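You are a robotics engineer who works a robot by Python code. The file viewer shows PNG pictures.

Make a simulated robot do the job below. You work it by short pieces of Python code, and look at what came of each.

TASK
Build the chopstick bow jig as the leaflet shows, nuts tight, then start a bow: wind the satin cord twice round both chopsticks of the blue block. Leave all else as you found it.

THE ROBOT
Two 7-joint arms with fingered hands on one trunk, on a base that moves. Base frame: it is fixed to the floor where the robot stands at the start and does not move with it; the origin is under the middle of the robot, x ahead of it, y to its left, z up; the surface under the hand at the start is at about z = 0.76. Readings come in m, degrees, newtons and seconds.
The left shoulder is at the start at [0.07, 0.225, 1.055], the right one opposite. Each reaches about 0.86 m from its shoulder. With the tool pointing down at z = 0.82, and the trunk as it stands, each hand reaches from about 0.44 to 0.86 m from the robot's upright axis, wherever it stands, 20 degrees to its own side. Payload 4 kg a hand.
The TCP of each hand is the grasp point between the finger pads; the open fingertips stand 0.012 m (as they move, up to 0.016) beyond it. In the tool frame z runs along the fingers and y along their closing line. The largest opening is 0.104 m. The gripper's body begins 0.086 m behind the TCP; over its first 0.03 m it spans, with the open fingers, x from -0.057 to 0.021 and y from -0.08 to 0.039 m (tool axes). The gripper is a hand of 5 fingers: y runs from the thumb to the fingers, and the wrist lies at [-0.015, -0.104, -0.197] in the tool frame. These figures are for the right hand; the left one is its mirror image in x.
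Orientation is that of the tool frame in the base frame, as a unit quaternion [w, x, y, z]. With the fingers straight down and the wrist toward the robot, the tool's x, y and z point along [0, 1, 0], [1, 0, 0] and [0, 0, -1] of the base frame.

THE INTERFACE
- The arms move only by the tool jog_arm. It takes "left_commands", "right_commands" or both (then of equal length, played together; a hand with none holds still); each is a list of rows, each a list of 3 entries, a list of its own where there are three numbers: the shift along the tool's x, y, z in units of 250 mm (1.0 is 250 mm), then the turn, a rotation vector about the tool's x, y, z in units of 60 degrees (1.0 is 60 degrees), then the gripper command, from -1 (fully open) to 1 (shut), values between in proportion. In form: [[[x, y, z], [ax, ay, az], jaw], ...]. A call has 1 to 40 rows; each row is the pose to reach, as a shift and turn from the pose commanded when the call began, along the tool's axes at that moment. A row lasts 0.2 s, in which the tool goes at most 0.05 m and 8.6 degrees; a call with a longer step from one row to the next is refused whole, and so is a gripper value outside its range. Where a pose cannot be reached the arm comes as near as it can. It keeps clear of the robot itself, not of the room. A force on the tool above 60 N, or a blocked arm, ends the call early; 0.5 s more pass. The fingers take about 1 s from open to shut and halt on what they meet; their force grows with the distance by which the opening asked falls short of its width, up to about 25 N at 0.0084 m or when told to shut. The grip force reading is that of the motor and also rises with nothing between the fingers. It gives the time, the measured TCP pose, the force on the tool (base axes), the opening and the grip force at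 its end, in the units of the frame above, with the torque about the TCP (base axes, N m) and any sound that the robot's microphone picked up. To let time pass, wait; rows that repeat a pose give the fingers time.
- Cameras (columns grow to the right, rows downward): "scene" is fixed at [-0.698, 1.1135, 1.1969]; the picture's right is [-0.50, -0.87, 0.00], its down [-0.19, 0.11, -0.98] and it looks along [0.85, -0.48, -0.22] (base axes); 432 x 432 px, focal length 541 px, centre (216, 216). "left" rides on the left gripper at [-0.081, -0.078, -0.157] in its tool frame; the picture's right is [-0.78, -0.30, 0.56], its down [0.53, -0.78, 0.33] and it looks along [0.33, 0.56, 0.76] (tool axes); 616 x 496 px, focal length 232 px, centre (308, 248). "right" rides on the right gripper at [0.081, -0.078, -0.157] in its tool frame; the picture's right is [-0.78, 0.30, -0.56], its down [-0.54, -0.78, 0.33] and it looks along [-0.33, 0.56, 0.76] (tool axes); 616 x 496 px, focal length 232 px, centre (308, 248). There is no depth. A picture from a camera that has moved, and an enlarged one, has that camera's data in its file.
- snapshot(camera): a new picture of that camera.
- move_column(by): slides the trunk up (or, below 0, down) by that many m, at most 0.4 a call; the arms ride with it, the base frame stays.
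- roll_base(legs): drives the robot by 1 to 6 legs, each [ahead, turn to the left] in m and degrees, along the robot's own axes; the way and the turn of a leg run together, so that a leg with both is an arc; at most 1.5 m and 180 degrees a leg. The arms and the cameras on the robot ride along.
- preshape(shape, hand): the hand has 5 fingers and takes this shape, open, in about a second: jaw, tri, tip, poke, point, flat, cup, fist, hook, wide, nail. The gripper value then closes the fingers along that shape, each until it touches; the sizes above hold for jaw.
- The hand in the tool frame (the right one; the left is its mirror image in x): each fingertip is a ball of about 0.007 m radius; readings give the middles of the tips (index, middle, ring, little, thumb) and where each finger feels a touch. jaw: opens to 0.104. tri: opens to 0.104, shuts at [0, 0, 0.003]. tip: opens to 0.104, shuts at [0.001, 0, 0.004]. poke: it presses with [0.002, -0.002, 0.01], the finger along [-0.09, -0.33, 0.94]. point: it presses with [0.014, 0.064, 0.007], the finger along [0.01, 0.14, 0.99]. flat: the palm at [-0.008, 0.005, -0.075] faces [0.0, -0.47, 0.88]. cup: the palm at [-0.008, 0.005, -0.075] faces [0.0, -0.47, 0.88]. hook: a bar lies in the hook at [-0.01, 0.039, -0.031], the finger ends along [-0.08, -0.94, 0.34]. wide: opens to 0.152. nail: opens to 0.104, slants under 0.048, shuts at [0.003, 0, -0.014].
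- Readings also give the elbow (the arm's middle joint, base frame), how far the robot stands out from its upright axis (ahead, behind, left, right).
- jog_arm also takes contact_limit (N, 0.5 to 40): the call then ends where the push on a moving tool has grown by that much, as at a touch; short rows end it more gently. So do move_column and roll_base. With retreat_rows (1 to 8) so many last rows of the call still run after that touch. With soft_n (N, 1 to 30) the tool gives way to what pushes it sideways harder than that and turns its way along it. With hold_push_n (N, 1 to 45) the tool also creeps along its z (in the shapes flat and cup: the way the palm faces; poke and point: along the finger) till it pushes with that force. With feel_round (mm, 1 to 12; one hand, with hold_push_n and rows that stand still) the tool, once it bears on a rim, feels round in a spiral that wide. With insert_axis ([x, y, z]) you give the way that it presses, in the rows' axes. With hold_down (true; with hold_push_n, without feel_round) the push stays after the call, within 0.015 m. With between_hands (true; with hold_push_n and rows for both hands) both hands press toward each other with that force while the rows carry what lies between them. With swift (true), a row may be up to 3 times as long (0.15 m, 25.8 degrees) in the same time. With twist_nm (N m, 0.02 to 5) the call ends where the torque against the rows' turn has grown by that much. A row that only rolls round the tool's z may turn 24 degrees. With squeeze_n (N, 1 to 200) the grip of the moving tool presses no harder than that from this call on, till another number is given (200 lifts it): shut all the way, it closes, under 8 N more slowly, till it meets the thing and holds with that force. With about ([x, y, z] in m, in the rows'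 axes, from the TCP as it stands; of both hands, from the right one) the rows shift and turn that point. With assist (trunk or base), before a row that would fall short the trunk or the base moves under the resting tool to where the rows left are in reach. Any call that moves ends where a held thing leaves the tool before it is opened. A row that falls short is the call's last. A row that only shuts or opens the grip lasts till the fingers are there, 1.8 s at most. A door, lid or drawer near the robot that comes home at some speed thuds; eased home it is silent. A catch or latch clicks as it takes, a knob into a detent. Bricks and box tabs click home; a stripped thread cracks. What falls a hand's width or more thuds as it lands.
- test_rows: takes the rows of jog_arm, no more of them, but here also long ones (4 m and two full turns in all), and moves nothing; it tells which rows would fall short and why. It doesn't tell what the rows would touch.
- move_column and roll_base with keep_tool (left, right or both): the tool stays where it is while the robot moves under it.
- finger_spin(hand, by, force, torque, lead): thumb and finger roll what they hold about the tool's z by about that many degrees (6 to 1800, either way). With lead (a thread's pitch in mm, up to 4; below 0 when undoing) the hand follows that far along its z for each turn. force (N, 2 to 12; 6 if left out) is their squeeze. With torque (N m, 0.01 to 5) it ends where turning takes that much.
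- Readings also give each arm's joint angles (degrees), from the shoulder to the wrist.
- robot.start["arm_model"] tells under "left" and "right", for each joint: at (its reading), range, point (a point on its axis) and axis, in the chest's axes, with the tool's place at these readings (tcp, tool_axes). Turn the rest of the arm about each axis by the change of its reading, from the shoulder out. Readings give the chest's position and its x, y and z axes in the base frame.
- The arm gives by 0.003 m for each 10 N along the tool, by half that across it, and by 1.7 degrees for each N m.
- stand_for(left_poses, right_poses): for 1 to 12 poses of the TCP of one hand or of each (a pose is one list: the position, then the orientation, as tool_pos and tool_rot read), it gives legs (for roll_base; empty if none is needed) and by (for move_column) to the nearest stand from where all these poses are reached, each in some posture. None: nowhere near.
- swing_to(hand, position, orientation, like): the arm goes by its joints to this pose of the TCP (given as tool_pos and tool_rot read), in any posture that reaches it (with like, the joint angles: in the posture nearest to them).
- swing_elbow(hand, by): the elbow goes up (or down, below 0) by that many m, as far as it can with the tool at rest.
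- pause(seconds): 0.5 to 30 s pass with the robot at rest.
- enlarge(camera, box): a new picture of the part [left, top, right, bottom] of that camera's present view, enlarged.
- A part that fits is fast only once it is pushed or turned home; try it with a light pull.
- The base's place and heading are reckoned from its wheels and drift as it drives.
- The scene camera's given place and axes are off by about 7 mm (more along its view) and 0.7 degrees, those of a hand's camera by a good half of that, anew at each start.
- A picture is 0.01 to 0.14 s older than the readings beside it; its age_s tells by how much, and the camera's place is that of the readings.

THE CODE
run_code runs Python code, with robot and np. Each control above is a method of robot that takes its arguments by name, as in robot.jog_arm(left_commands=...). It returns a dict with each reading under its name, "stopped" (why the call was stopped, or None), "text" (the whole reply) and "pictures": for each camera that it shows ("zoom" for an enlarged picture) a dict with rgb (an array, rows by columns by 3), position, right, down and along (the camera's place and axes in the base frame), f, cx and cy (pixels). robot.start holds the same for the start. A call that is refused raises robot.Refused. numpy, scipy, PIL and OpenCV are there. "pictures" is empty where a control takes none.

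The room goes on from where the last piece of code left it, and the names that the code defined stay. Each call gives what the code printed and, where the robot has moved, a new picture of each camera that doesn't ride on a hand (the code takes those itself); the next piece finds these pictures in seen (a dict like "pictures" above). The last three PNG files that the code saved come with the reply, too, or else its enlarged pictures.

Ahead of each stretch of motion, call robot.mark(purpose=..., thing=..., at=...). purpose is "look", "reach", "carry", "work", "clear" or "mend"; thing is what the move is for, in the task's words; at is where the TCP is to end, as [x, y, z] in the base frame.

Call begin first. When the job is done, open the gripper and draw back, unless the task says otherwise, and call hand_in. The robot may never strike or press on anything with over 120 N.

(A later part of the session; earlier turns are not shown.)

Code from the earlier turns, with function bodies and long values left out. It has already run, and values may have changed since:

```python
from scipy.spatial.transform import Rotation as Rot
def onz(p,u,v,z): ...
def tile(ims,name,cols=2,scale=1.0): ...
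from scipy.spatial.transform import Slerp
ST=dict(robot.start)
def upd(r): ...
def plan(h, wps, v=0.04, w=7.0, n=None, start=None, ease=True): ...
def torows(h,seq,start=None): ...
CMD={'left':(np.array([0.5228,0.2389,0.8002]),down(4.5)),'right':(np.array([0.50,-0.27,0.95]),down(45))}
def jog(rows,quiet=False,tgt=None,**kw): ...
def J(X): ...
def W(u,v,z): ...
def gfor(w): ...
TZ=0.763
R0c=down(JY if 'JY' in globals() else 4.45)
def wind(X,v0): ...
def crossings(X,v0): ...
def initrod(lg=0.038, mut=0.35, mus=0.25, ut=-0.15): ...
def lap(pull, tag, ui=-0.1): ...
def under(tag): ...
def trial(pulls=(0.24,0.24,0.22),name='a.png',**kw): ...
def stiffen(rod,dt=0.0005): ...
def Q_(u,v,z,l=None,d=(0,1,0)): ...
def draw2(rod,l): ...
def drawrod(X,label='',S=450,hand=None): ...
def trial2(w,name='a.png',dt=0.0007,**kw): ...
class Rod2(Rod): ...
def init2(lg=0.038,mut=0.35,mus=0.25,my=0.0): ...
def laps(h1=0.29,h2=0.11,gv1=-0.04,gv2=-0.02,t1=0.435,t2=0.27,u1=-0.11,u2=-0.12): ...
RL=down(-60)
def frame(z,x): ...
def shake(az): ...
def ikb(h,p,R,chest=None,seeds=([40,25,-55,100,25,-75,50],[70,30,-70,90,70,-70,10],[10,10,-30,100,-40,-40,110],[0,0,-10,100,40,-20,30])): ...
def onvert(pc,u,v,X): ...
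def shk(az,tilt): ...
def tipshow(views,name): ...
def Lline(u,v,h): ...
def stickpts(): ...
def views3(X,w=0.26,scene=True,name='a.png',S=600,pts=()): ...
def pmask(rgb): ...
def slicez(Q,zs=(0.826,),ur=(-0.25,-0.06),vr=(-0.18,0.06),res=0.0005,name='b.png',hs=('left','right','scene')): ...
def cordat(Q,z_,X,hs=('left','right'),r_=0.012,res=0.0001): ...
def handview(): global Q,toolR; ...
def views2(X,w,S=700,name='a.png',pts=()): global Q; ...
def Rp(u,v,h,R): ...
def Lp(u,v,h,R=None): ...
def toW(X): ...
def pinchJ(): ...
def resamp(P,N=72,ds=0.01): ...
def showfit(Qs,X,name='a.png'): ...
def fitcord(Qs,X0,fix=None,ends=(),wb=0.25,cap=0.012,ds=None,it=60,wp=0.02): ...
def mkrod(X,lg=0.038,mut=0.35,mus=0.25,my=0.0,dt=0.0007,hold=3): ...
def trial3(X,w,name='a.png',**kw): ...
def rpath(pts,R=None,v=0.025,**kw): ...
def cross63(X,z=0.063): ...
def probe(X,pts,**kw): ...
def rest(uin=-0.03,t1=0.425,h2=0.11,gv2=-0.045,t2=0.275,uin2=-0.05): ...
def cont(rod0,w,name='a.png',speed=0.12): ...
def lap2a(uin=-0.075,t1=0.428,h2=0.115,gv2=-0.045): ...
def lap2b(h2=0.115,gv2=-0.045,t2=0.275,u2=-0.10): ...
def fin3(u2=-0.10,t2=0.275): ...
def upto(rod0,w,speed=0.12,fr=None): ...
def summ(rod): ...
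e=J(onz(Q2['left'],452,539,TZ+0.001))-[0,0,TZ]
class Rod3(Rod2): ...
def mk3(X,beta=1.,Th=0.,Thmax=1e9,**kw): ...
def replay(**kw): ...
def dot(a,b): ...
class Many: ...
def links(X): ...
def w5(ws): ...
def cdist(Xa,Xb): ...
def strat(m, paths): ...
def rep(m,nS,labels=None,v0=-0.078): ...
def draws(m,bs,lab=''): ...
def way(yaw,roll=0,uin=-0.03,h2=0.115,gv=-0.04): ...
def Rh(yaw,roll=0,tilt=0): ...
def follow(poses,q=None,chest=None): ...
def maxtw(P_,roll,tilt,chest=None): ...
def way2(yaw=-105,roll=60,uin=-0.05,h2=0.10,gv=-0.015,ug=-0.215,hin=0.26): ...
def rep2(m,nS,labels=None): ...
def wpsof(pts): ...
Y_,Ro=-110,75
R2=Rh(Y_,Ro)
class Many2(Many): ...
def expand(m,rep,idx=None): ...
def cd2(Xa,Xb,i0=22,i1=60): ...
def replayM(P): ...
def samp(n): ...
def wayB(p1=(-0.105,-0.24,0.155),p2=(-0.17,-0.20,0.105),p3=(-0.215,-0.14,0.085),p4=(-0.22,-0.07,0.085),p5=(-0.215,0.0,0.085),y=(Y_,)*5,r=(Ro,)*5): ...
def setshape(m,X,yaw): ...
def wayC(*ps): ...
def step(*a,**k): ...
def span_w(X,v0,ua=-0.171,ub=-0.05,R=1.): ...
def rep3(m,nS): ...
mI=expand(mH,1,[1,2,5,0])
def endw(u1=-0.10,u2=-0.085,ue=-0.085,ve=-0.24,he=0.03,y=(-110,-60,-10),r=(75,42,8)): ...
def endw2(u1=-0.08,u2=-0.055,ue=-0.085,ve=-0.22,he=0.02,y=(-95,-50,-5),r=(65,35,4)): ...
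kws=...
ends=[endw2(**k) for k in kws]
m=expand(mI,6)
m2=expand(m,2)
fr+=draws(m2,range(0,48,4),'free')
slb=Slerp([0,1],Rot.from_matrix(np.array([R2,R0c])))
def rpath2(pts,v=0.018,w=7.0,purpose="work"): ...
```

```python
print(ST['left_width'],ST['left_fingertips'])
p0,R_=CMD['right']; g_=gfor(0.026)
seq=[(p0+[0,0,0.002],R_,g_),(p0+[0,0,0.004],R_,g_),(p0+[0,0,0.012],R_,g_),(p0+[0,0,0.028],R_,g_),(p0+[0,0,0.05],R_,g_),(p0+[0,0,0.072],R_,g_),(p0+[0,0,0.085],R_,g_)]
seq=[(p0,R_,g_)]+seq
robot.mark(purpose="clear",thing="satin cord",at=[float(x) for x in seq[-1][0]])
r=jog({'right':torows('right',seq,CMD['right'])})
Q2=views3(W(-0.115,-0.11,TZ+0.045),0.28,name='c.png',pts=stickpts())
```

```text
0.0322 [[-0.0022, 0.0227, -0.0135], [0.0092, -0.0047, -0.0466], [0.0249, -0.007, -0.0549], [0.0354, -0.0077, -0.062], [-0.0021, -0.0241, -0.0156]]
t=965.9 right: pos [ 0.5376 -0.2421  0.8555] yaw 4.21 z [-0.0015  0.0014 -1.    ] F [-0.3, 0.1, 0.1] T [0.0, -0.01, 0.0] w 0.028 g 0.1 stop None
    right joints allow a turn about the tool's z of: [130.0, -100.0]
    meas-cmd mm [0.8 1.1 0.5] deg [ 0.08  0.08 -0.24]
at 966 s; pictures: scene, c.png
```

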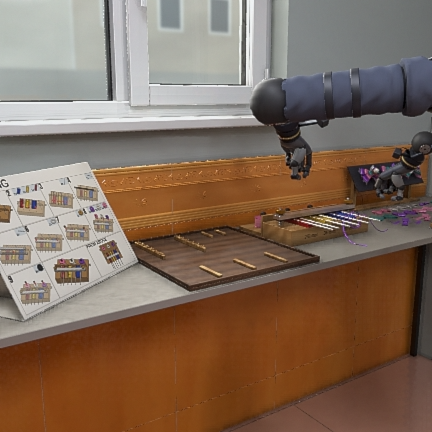

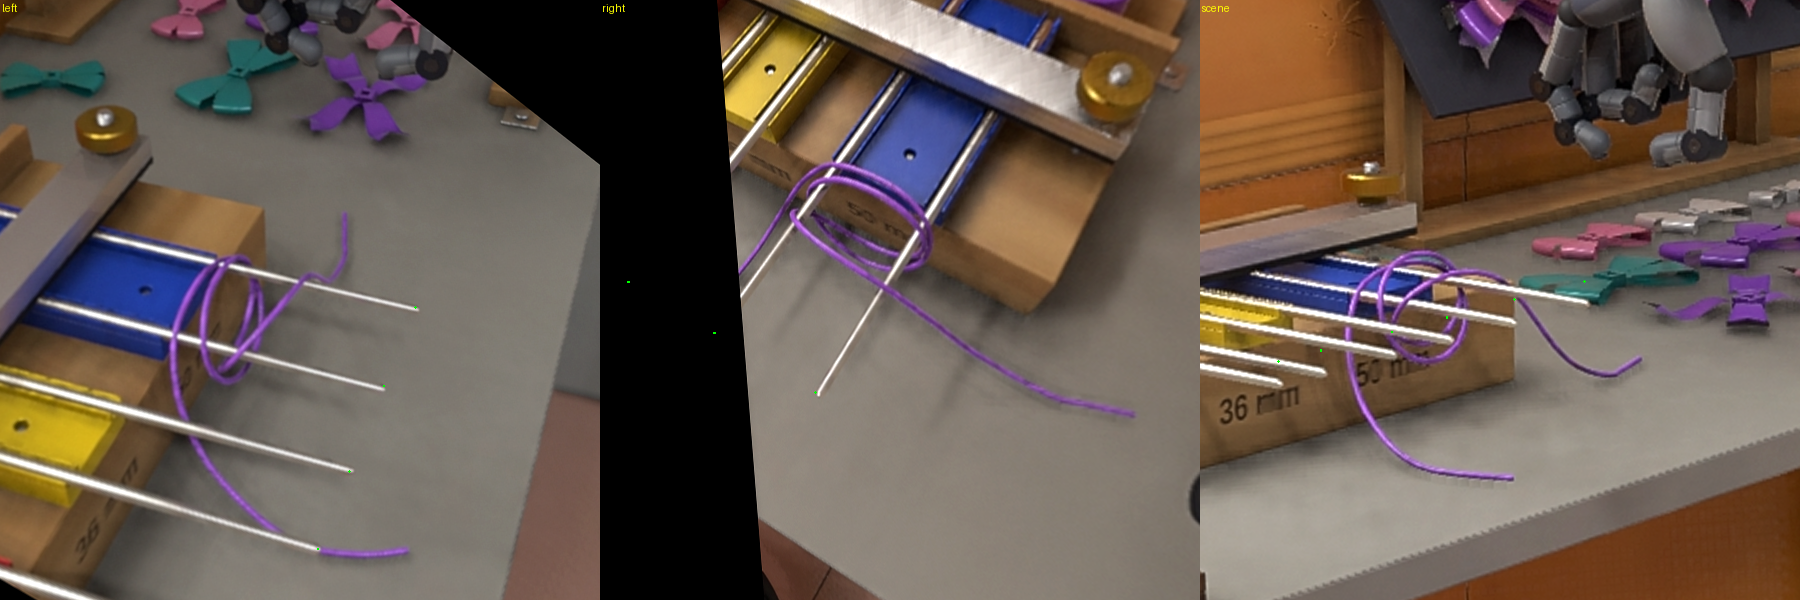

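```python
Q3=views3(W(-0.10,-0.078,TZ+0.058),0.11,name='a.png')
e0=J(onz(Q2['right'],533,413,TZ+0.006))-[0,0,TZ]; print(e0)
X0=resamp([e0,(-0.11,-0.205,0.002),(-0.118,-0.16,0.022),(-0.123,-0.125,0.055),(-0.122,-0.10,0.068),(-0.115,-0.075,0.073),(-0.105,-0.052,0.067),(-0.10,-0.048,0.057),(-0.10,-0.06,0.048),(-0.102,-0.085,0.046),(-0.099,-0.107,0.056),(-0.09,-0.10,0.072),(-0.084,-0.075,0.078),(-0.088,-0.052,0.068),(-0.094,-0.045,0.054),(-0.102,-0.055,0.038),(-0.106,-0.08,0.032),(-0.102,-0.106,0.043),(-0.092,-0.11,0.06),(-0.08,-0.078,0.072),(-0.079,-0.053,0.067),(-0.088,-0.031,0.04),(-0.113,-0.018,0.014),(-0.155,-0.01,0.001),e])
Xf=fitcord([Q2,Q3],X0,fix={0:e0,71:e},wb=0.2,cap=0.005)
showfit([Q2,Q3],Xf,'b.png'); print('A',crossings(Xf,-0.053)); print('mid',crossings(Xf,-0.078)); print('B',crossings(Xf,-0.103))
print('turns',[round(-wind(Xf,v),2) for v in (-0.053,-0.078,-0.103,-0.007)],[round(span_w(Xf,v,ub=-0.075),2) for v in (-0.053,-0.078,-0.103)],[round(span_w(Xf,v,ub=-0.082),2) for v in (-0.053,-0.078,-0.103)],[round(span_w(Xf,v,ub=-0.087),2) for v in (-0.053,-0.078,-0.103)])
```

```text
[-0.0978 -0.2373  0.006 ]
len 0.708
ds 10.239770946035241 cost 198.99055355263658
A T-109/68 b-99/46 T-91/68 b-100/42 T-80/67
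mid T-117/73 b-102/42 T-82/76 b-101/31 T-79/72
B T-119/66 b-95/53 T-89/67 b-97/40 T-87/67
turns [np.float64(2.73), np.float64(2.69), np.float64(2.67), np.float64(-0.17)] [np.float64(2.7), np.float64(2.67), np.float64(2.66)] [np.float64(2.06), np.float64(1.96), np.float64(2.41)] [np.float64(1.97), np.float64(1.75), np.float64(2.06)]
at 966 s; pictures: a.png, b.png
```

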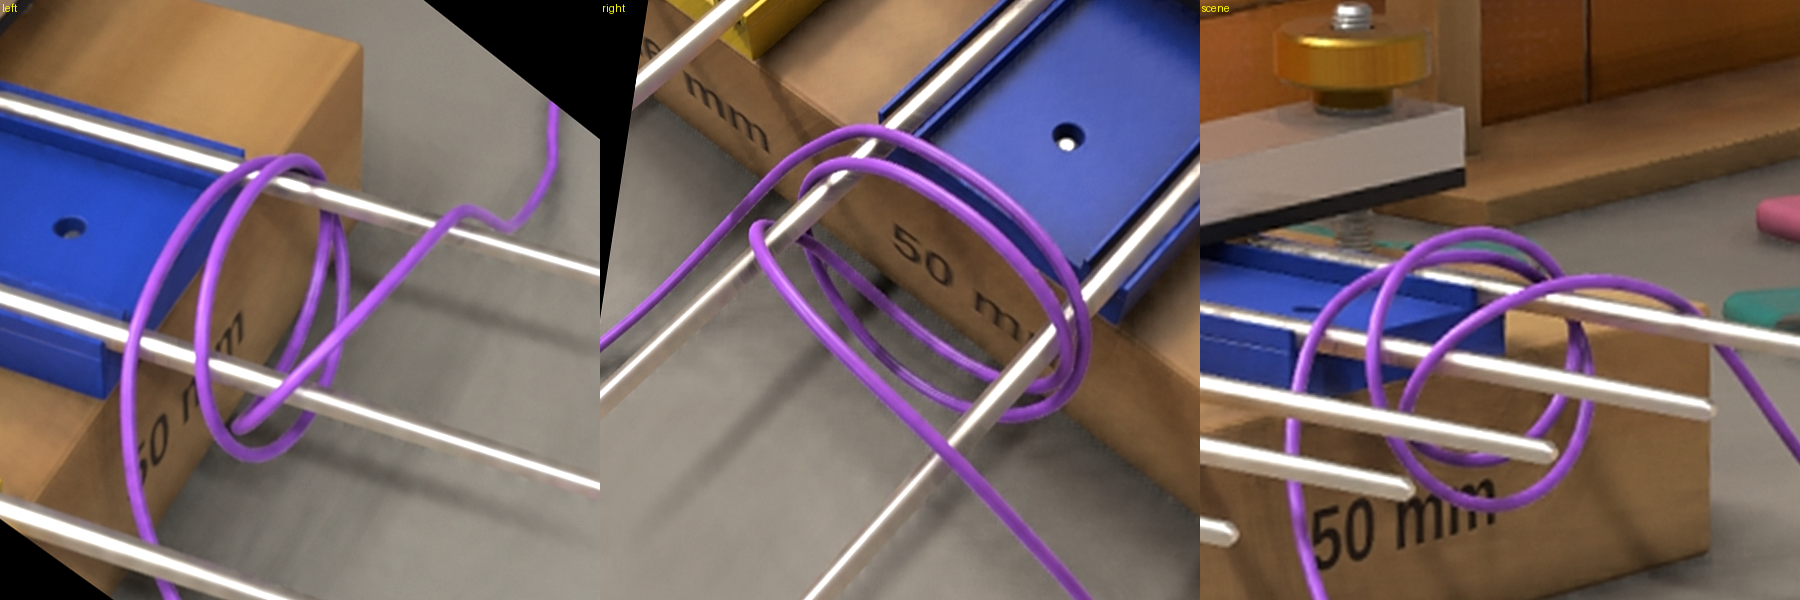

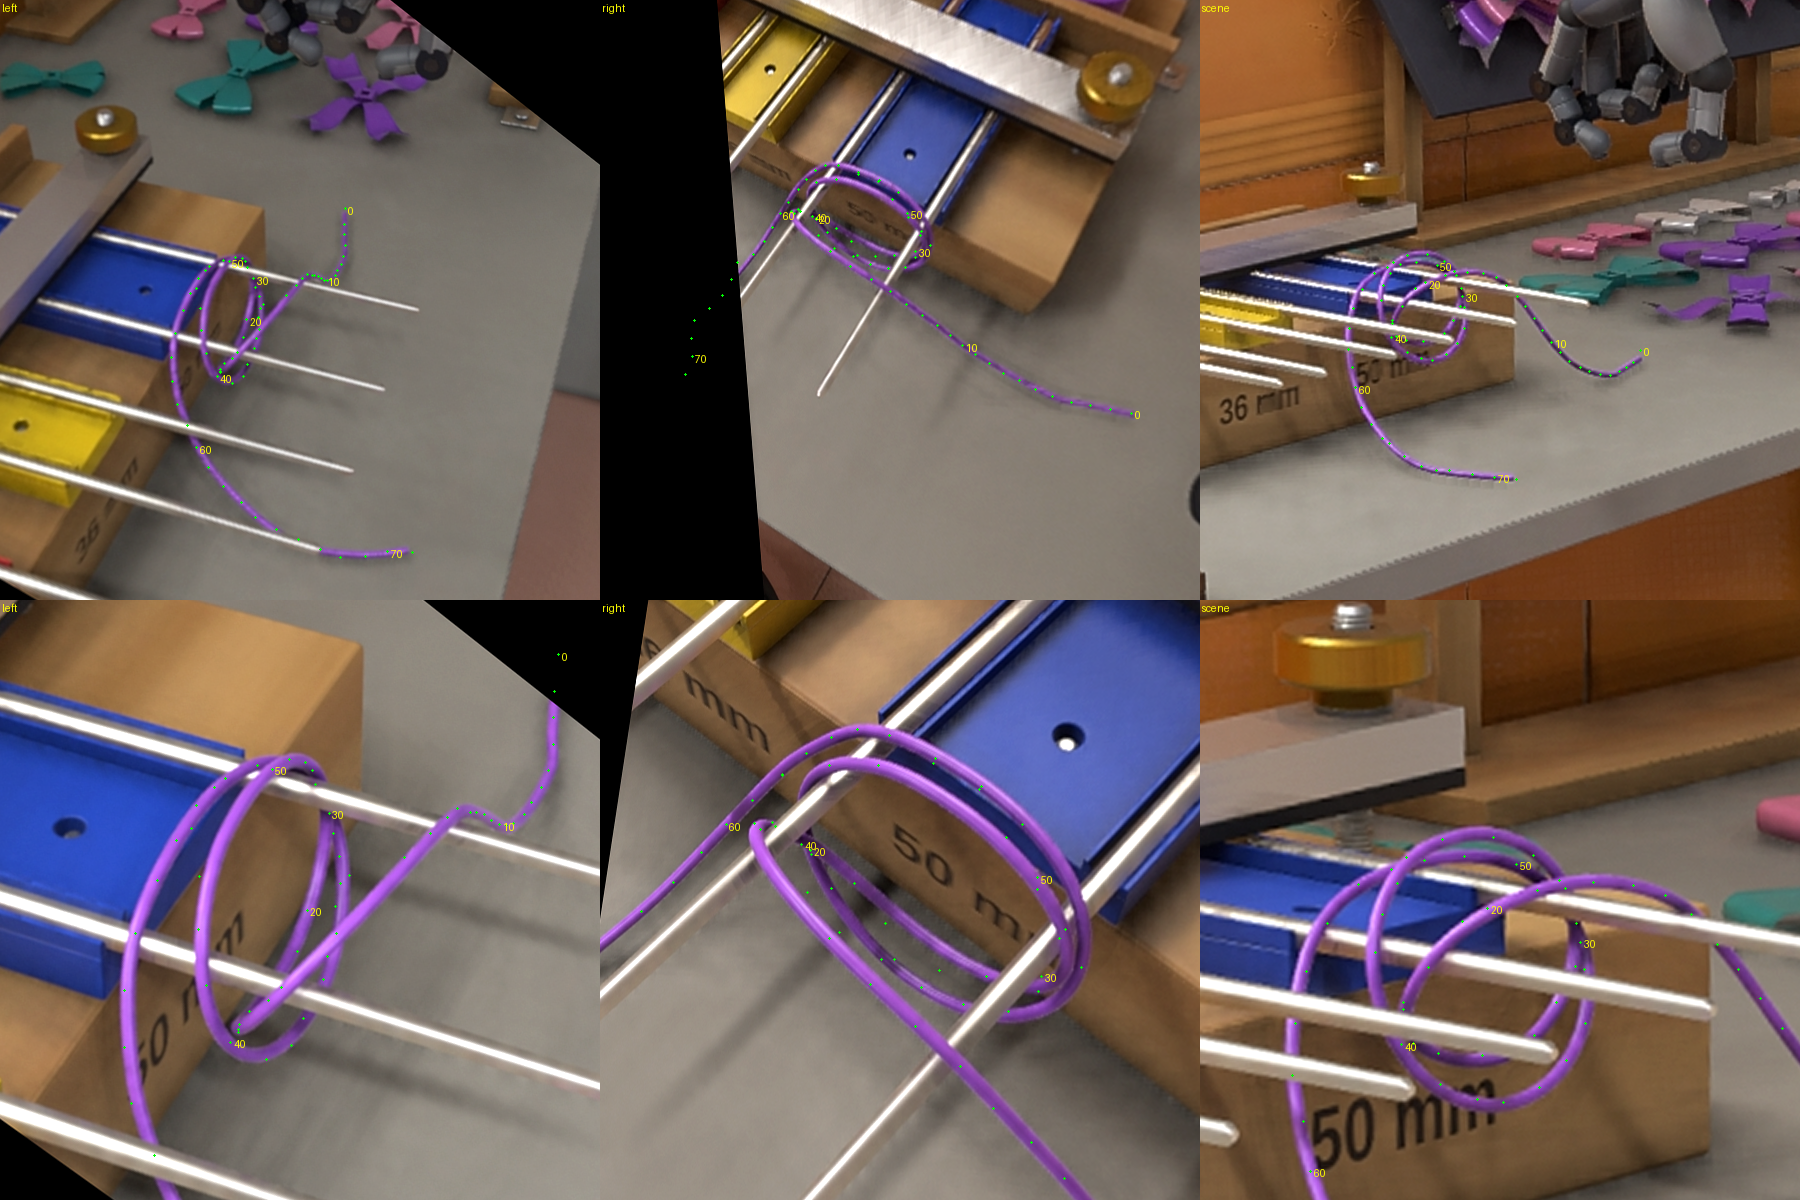

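```python
pr=np.array([0.44,-0.25,1.0]); pl=np.array([0.42,0.22,1.02])
wl=[(pl,RL,-1.0)]; wr=[(CMD['right'][0]+[-0.02,0,0.07],R0c,-0.4),(pr,R0c,-1.0)]
n=7; sL=plan('left',wl,0.04,7,n,start=CMD['left']); sR=plan('right',wr,0.04,7,n,start=CMD['right'])
rows={'left':torows('left',sL,CMD['left']),'right':torows('right',sR,CMD['right'])}
r=robot.test_rows(left_commands=rows['left'],right_commands=rows['right']); print(r['text'])
if 'every row' in r['text']:
    robot.mark(purpose="clear",thing="satin cord",at=[float(x) for x in pr])
    r=jog(rows); upd(robot.pause(seconds=3))
    Q4=views3(W(-0.115,-0.11,TZ+0.045),0.28,name='a.png'); showfit([Q4],Xf,'a.png')
    s0=robot.start['pictures']['scene']; s1=robot.snapshot(camera='scene')['pictures']['scene']
    tile([s0,s1],'b.png',2,2.0)
    Q5=views3(W(0.0,0.0,TZ+0.06),0.45,name='c.png')
```

```text
every row is in reach
left fingertips at the last pose, as now bent (base frame): [[0.429, 0.199, 1.035], [0.426, 0.228, 1.068], [0.438, 0.238, 1.077], [0.447, 0.245, 1.084], [0.406, 0.24, 1.037]]
right fingertips at the last pose, as now bent (base frame): [[0.461, -0.245, 1.015], [0.437, -0.258, 1.048], [0.435, -0.275, 1.056], [0.435, -0.286, 1.063], [0.419, -0.249, 1.016]]
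t=967.8 left: pos [0.4194 0.2199 1.0193] yaw -59.98 z [ 0.0028  0.0049 -1.    ] F [-1.1, 0.2, 0.7] T [0.02, -0.03, 0.03] w 0.0962 g 0.0 stop None
    meas-cmd mm [-0.6 -0.1 -0.7] deg [ 0.28 -0.16  0.02]
t=967.8 right: pos [ 0.4406 -0.2491  1.0016] yaw 4.21 z [-0.0015  0.0014 -1.    ] F [-0.7, -0.1, -1.2] T [0.02, -0.04, 0.0] w 0.1041 g 0.2 stop None
    left joints allow a turn about the tool's z of: [160.0, -170.0] | right joints allow a turn about the tool's z of: [140.0, -210.0]
    meas-cmd mm [0.6 0.9 1.6] deg [ 0.08  0.08 -0.24]
at 981 s; pictures: scene, a.png, b.png, c.png
```

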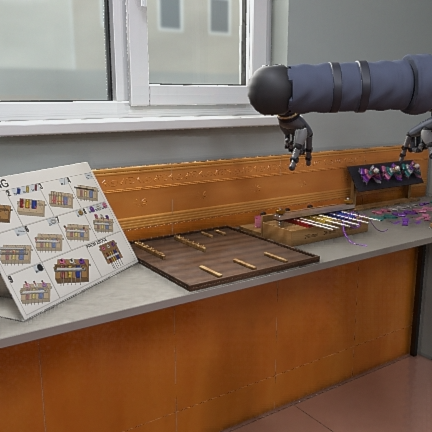

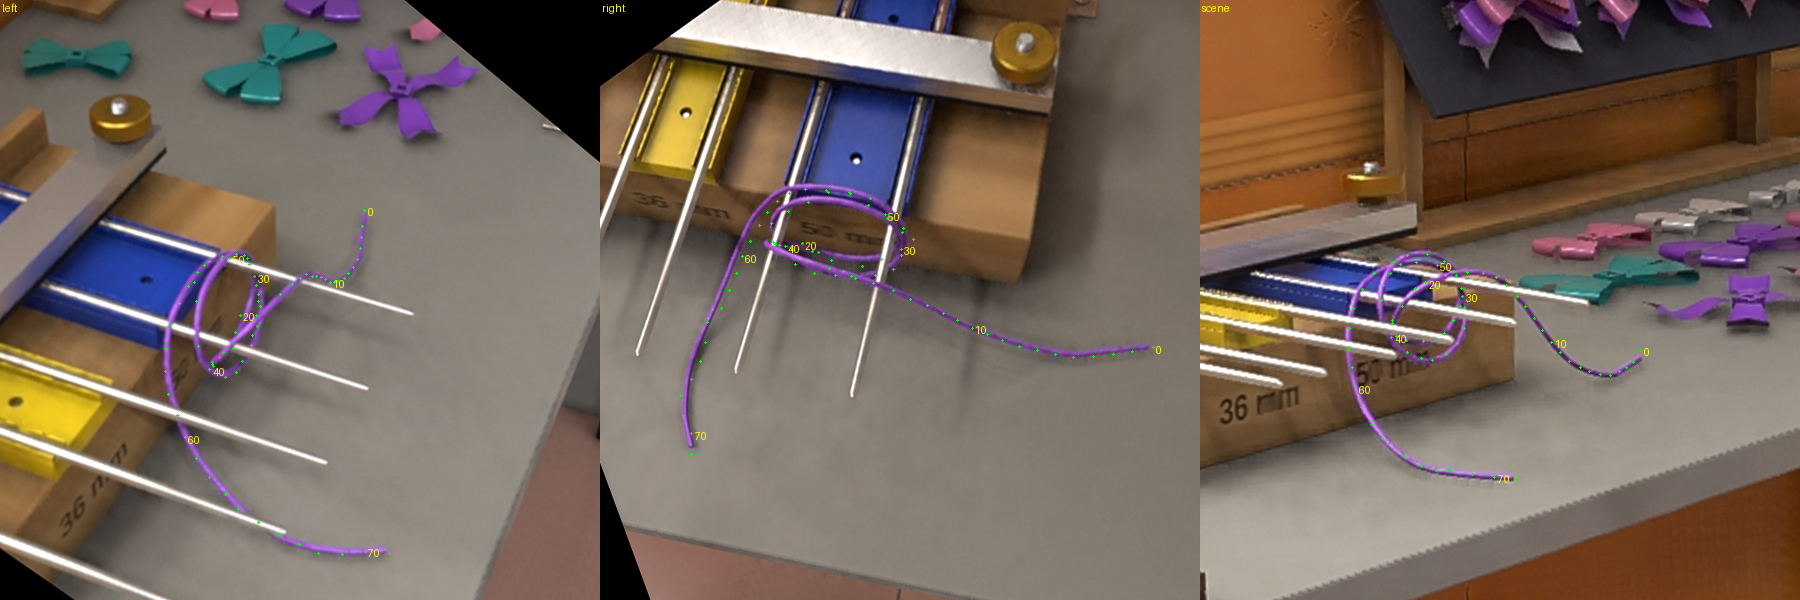

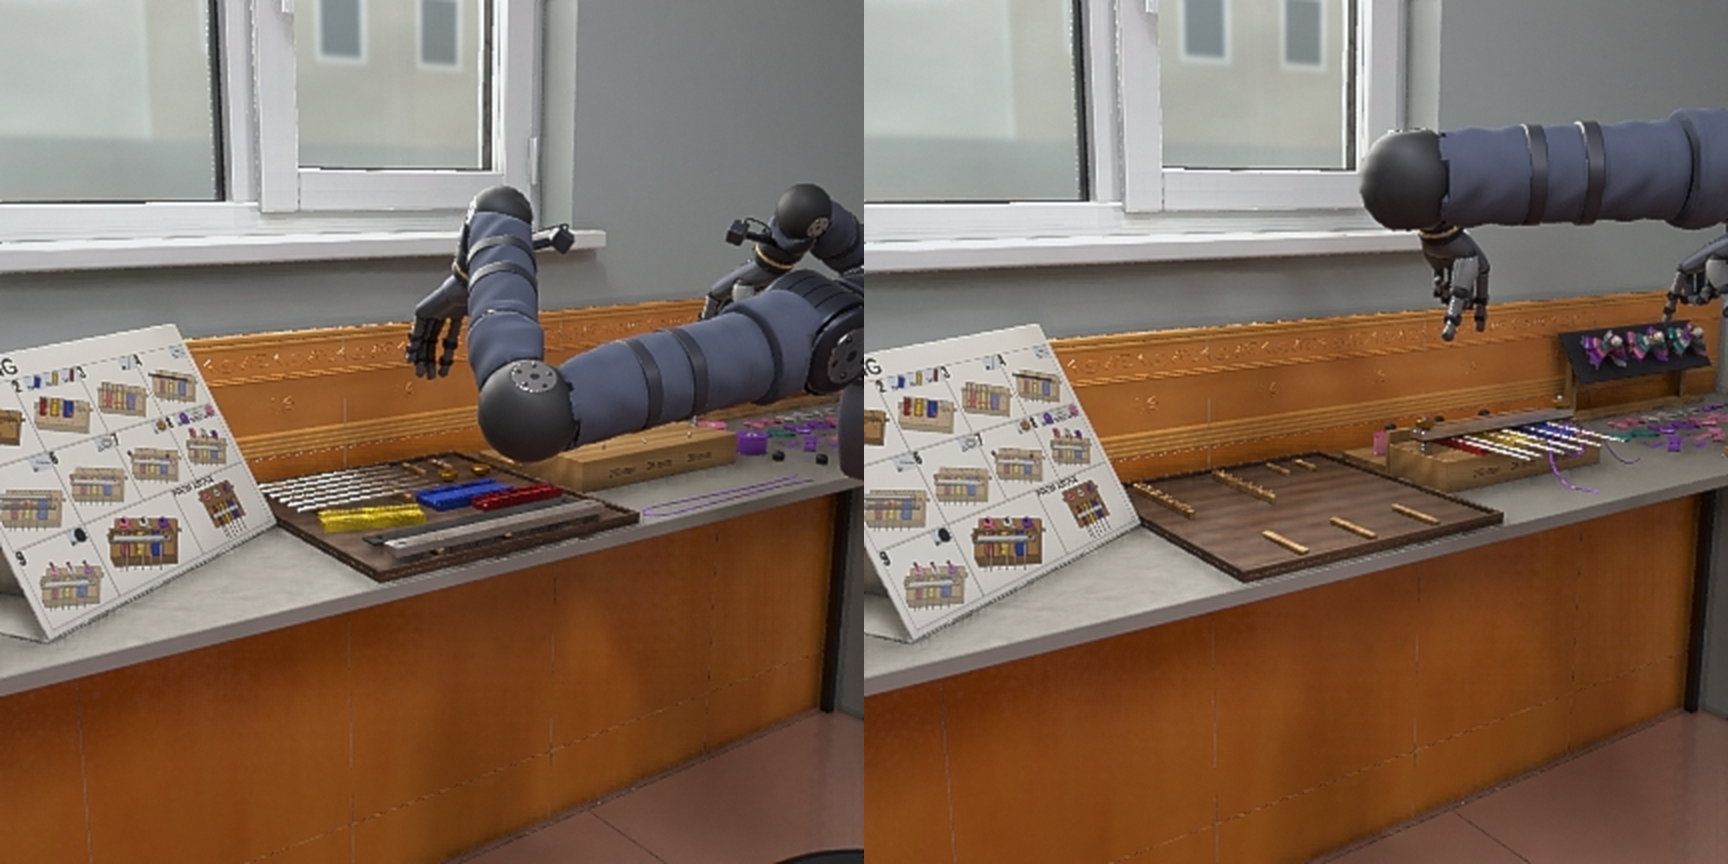

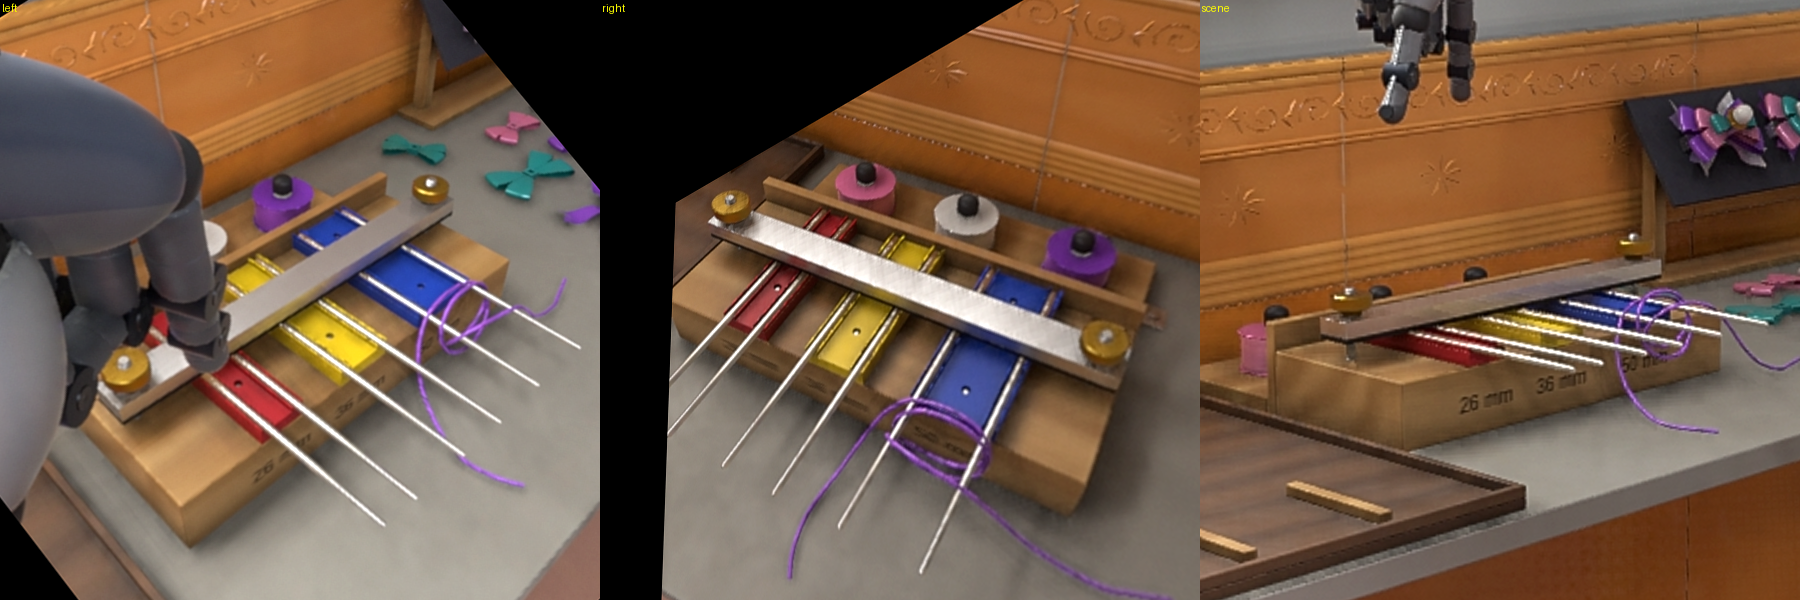

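```python
Q6=views3(W(-0.10,-0.078,TZ+0.058),0.11,name='a.png')
d=np.abs(pmask(Q6['scene']['rgb'])-pmask(Q3['scene']['rgb'])); print('cord pixels',pmask(Q6['scene']['rgb']).sum(),'changed',d.sum())
tile([Q3['scene'],Q6['scene'],Q6['right']],'a.png',3)
```

```text
cord pixels 22150.0 changed 353.0
at 986 s; pictures: a.png
```

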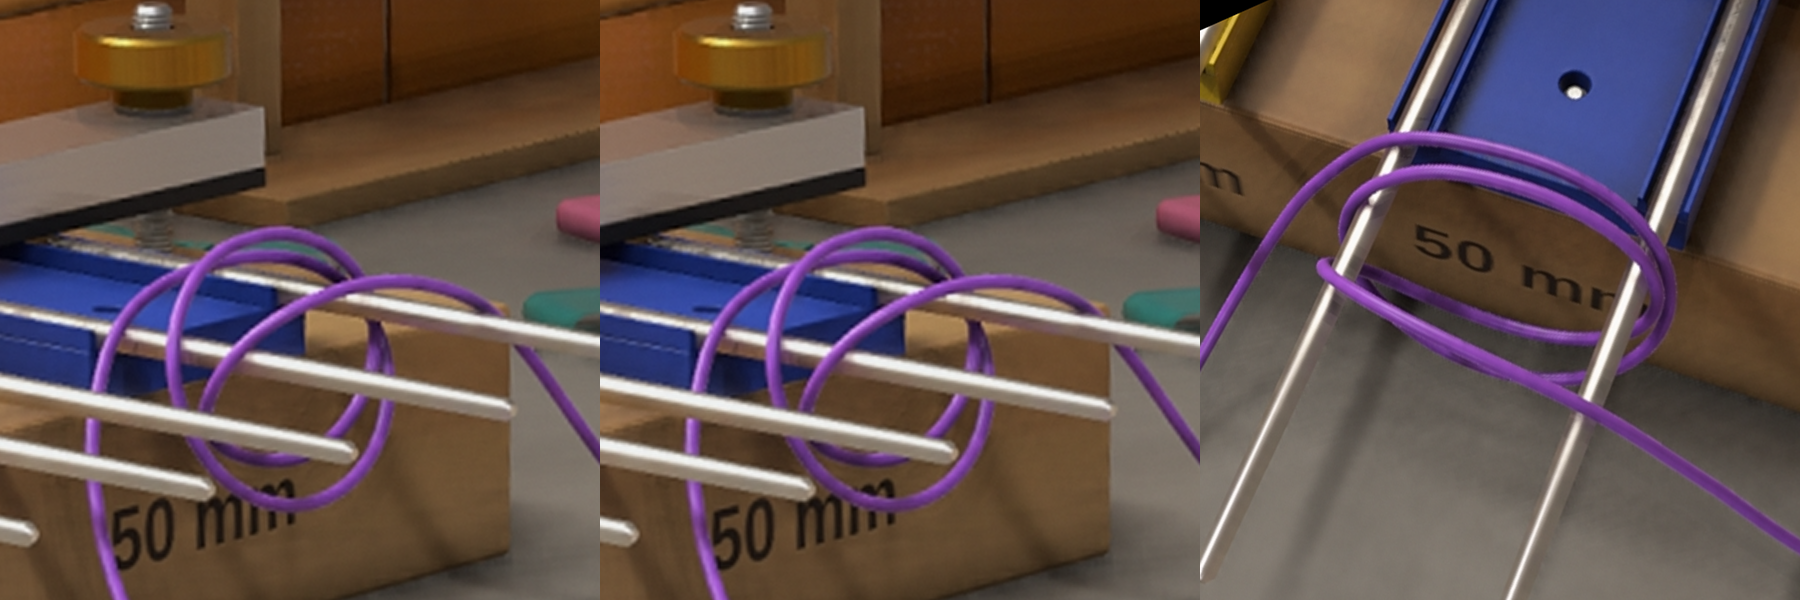

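Request:
hand_in()

```text
Handed in.
```

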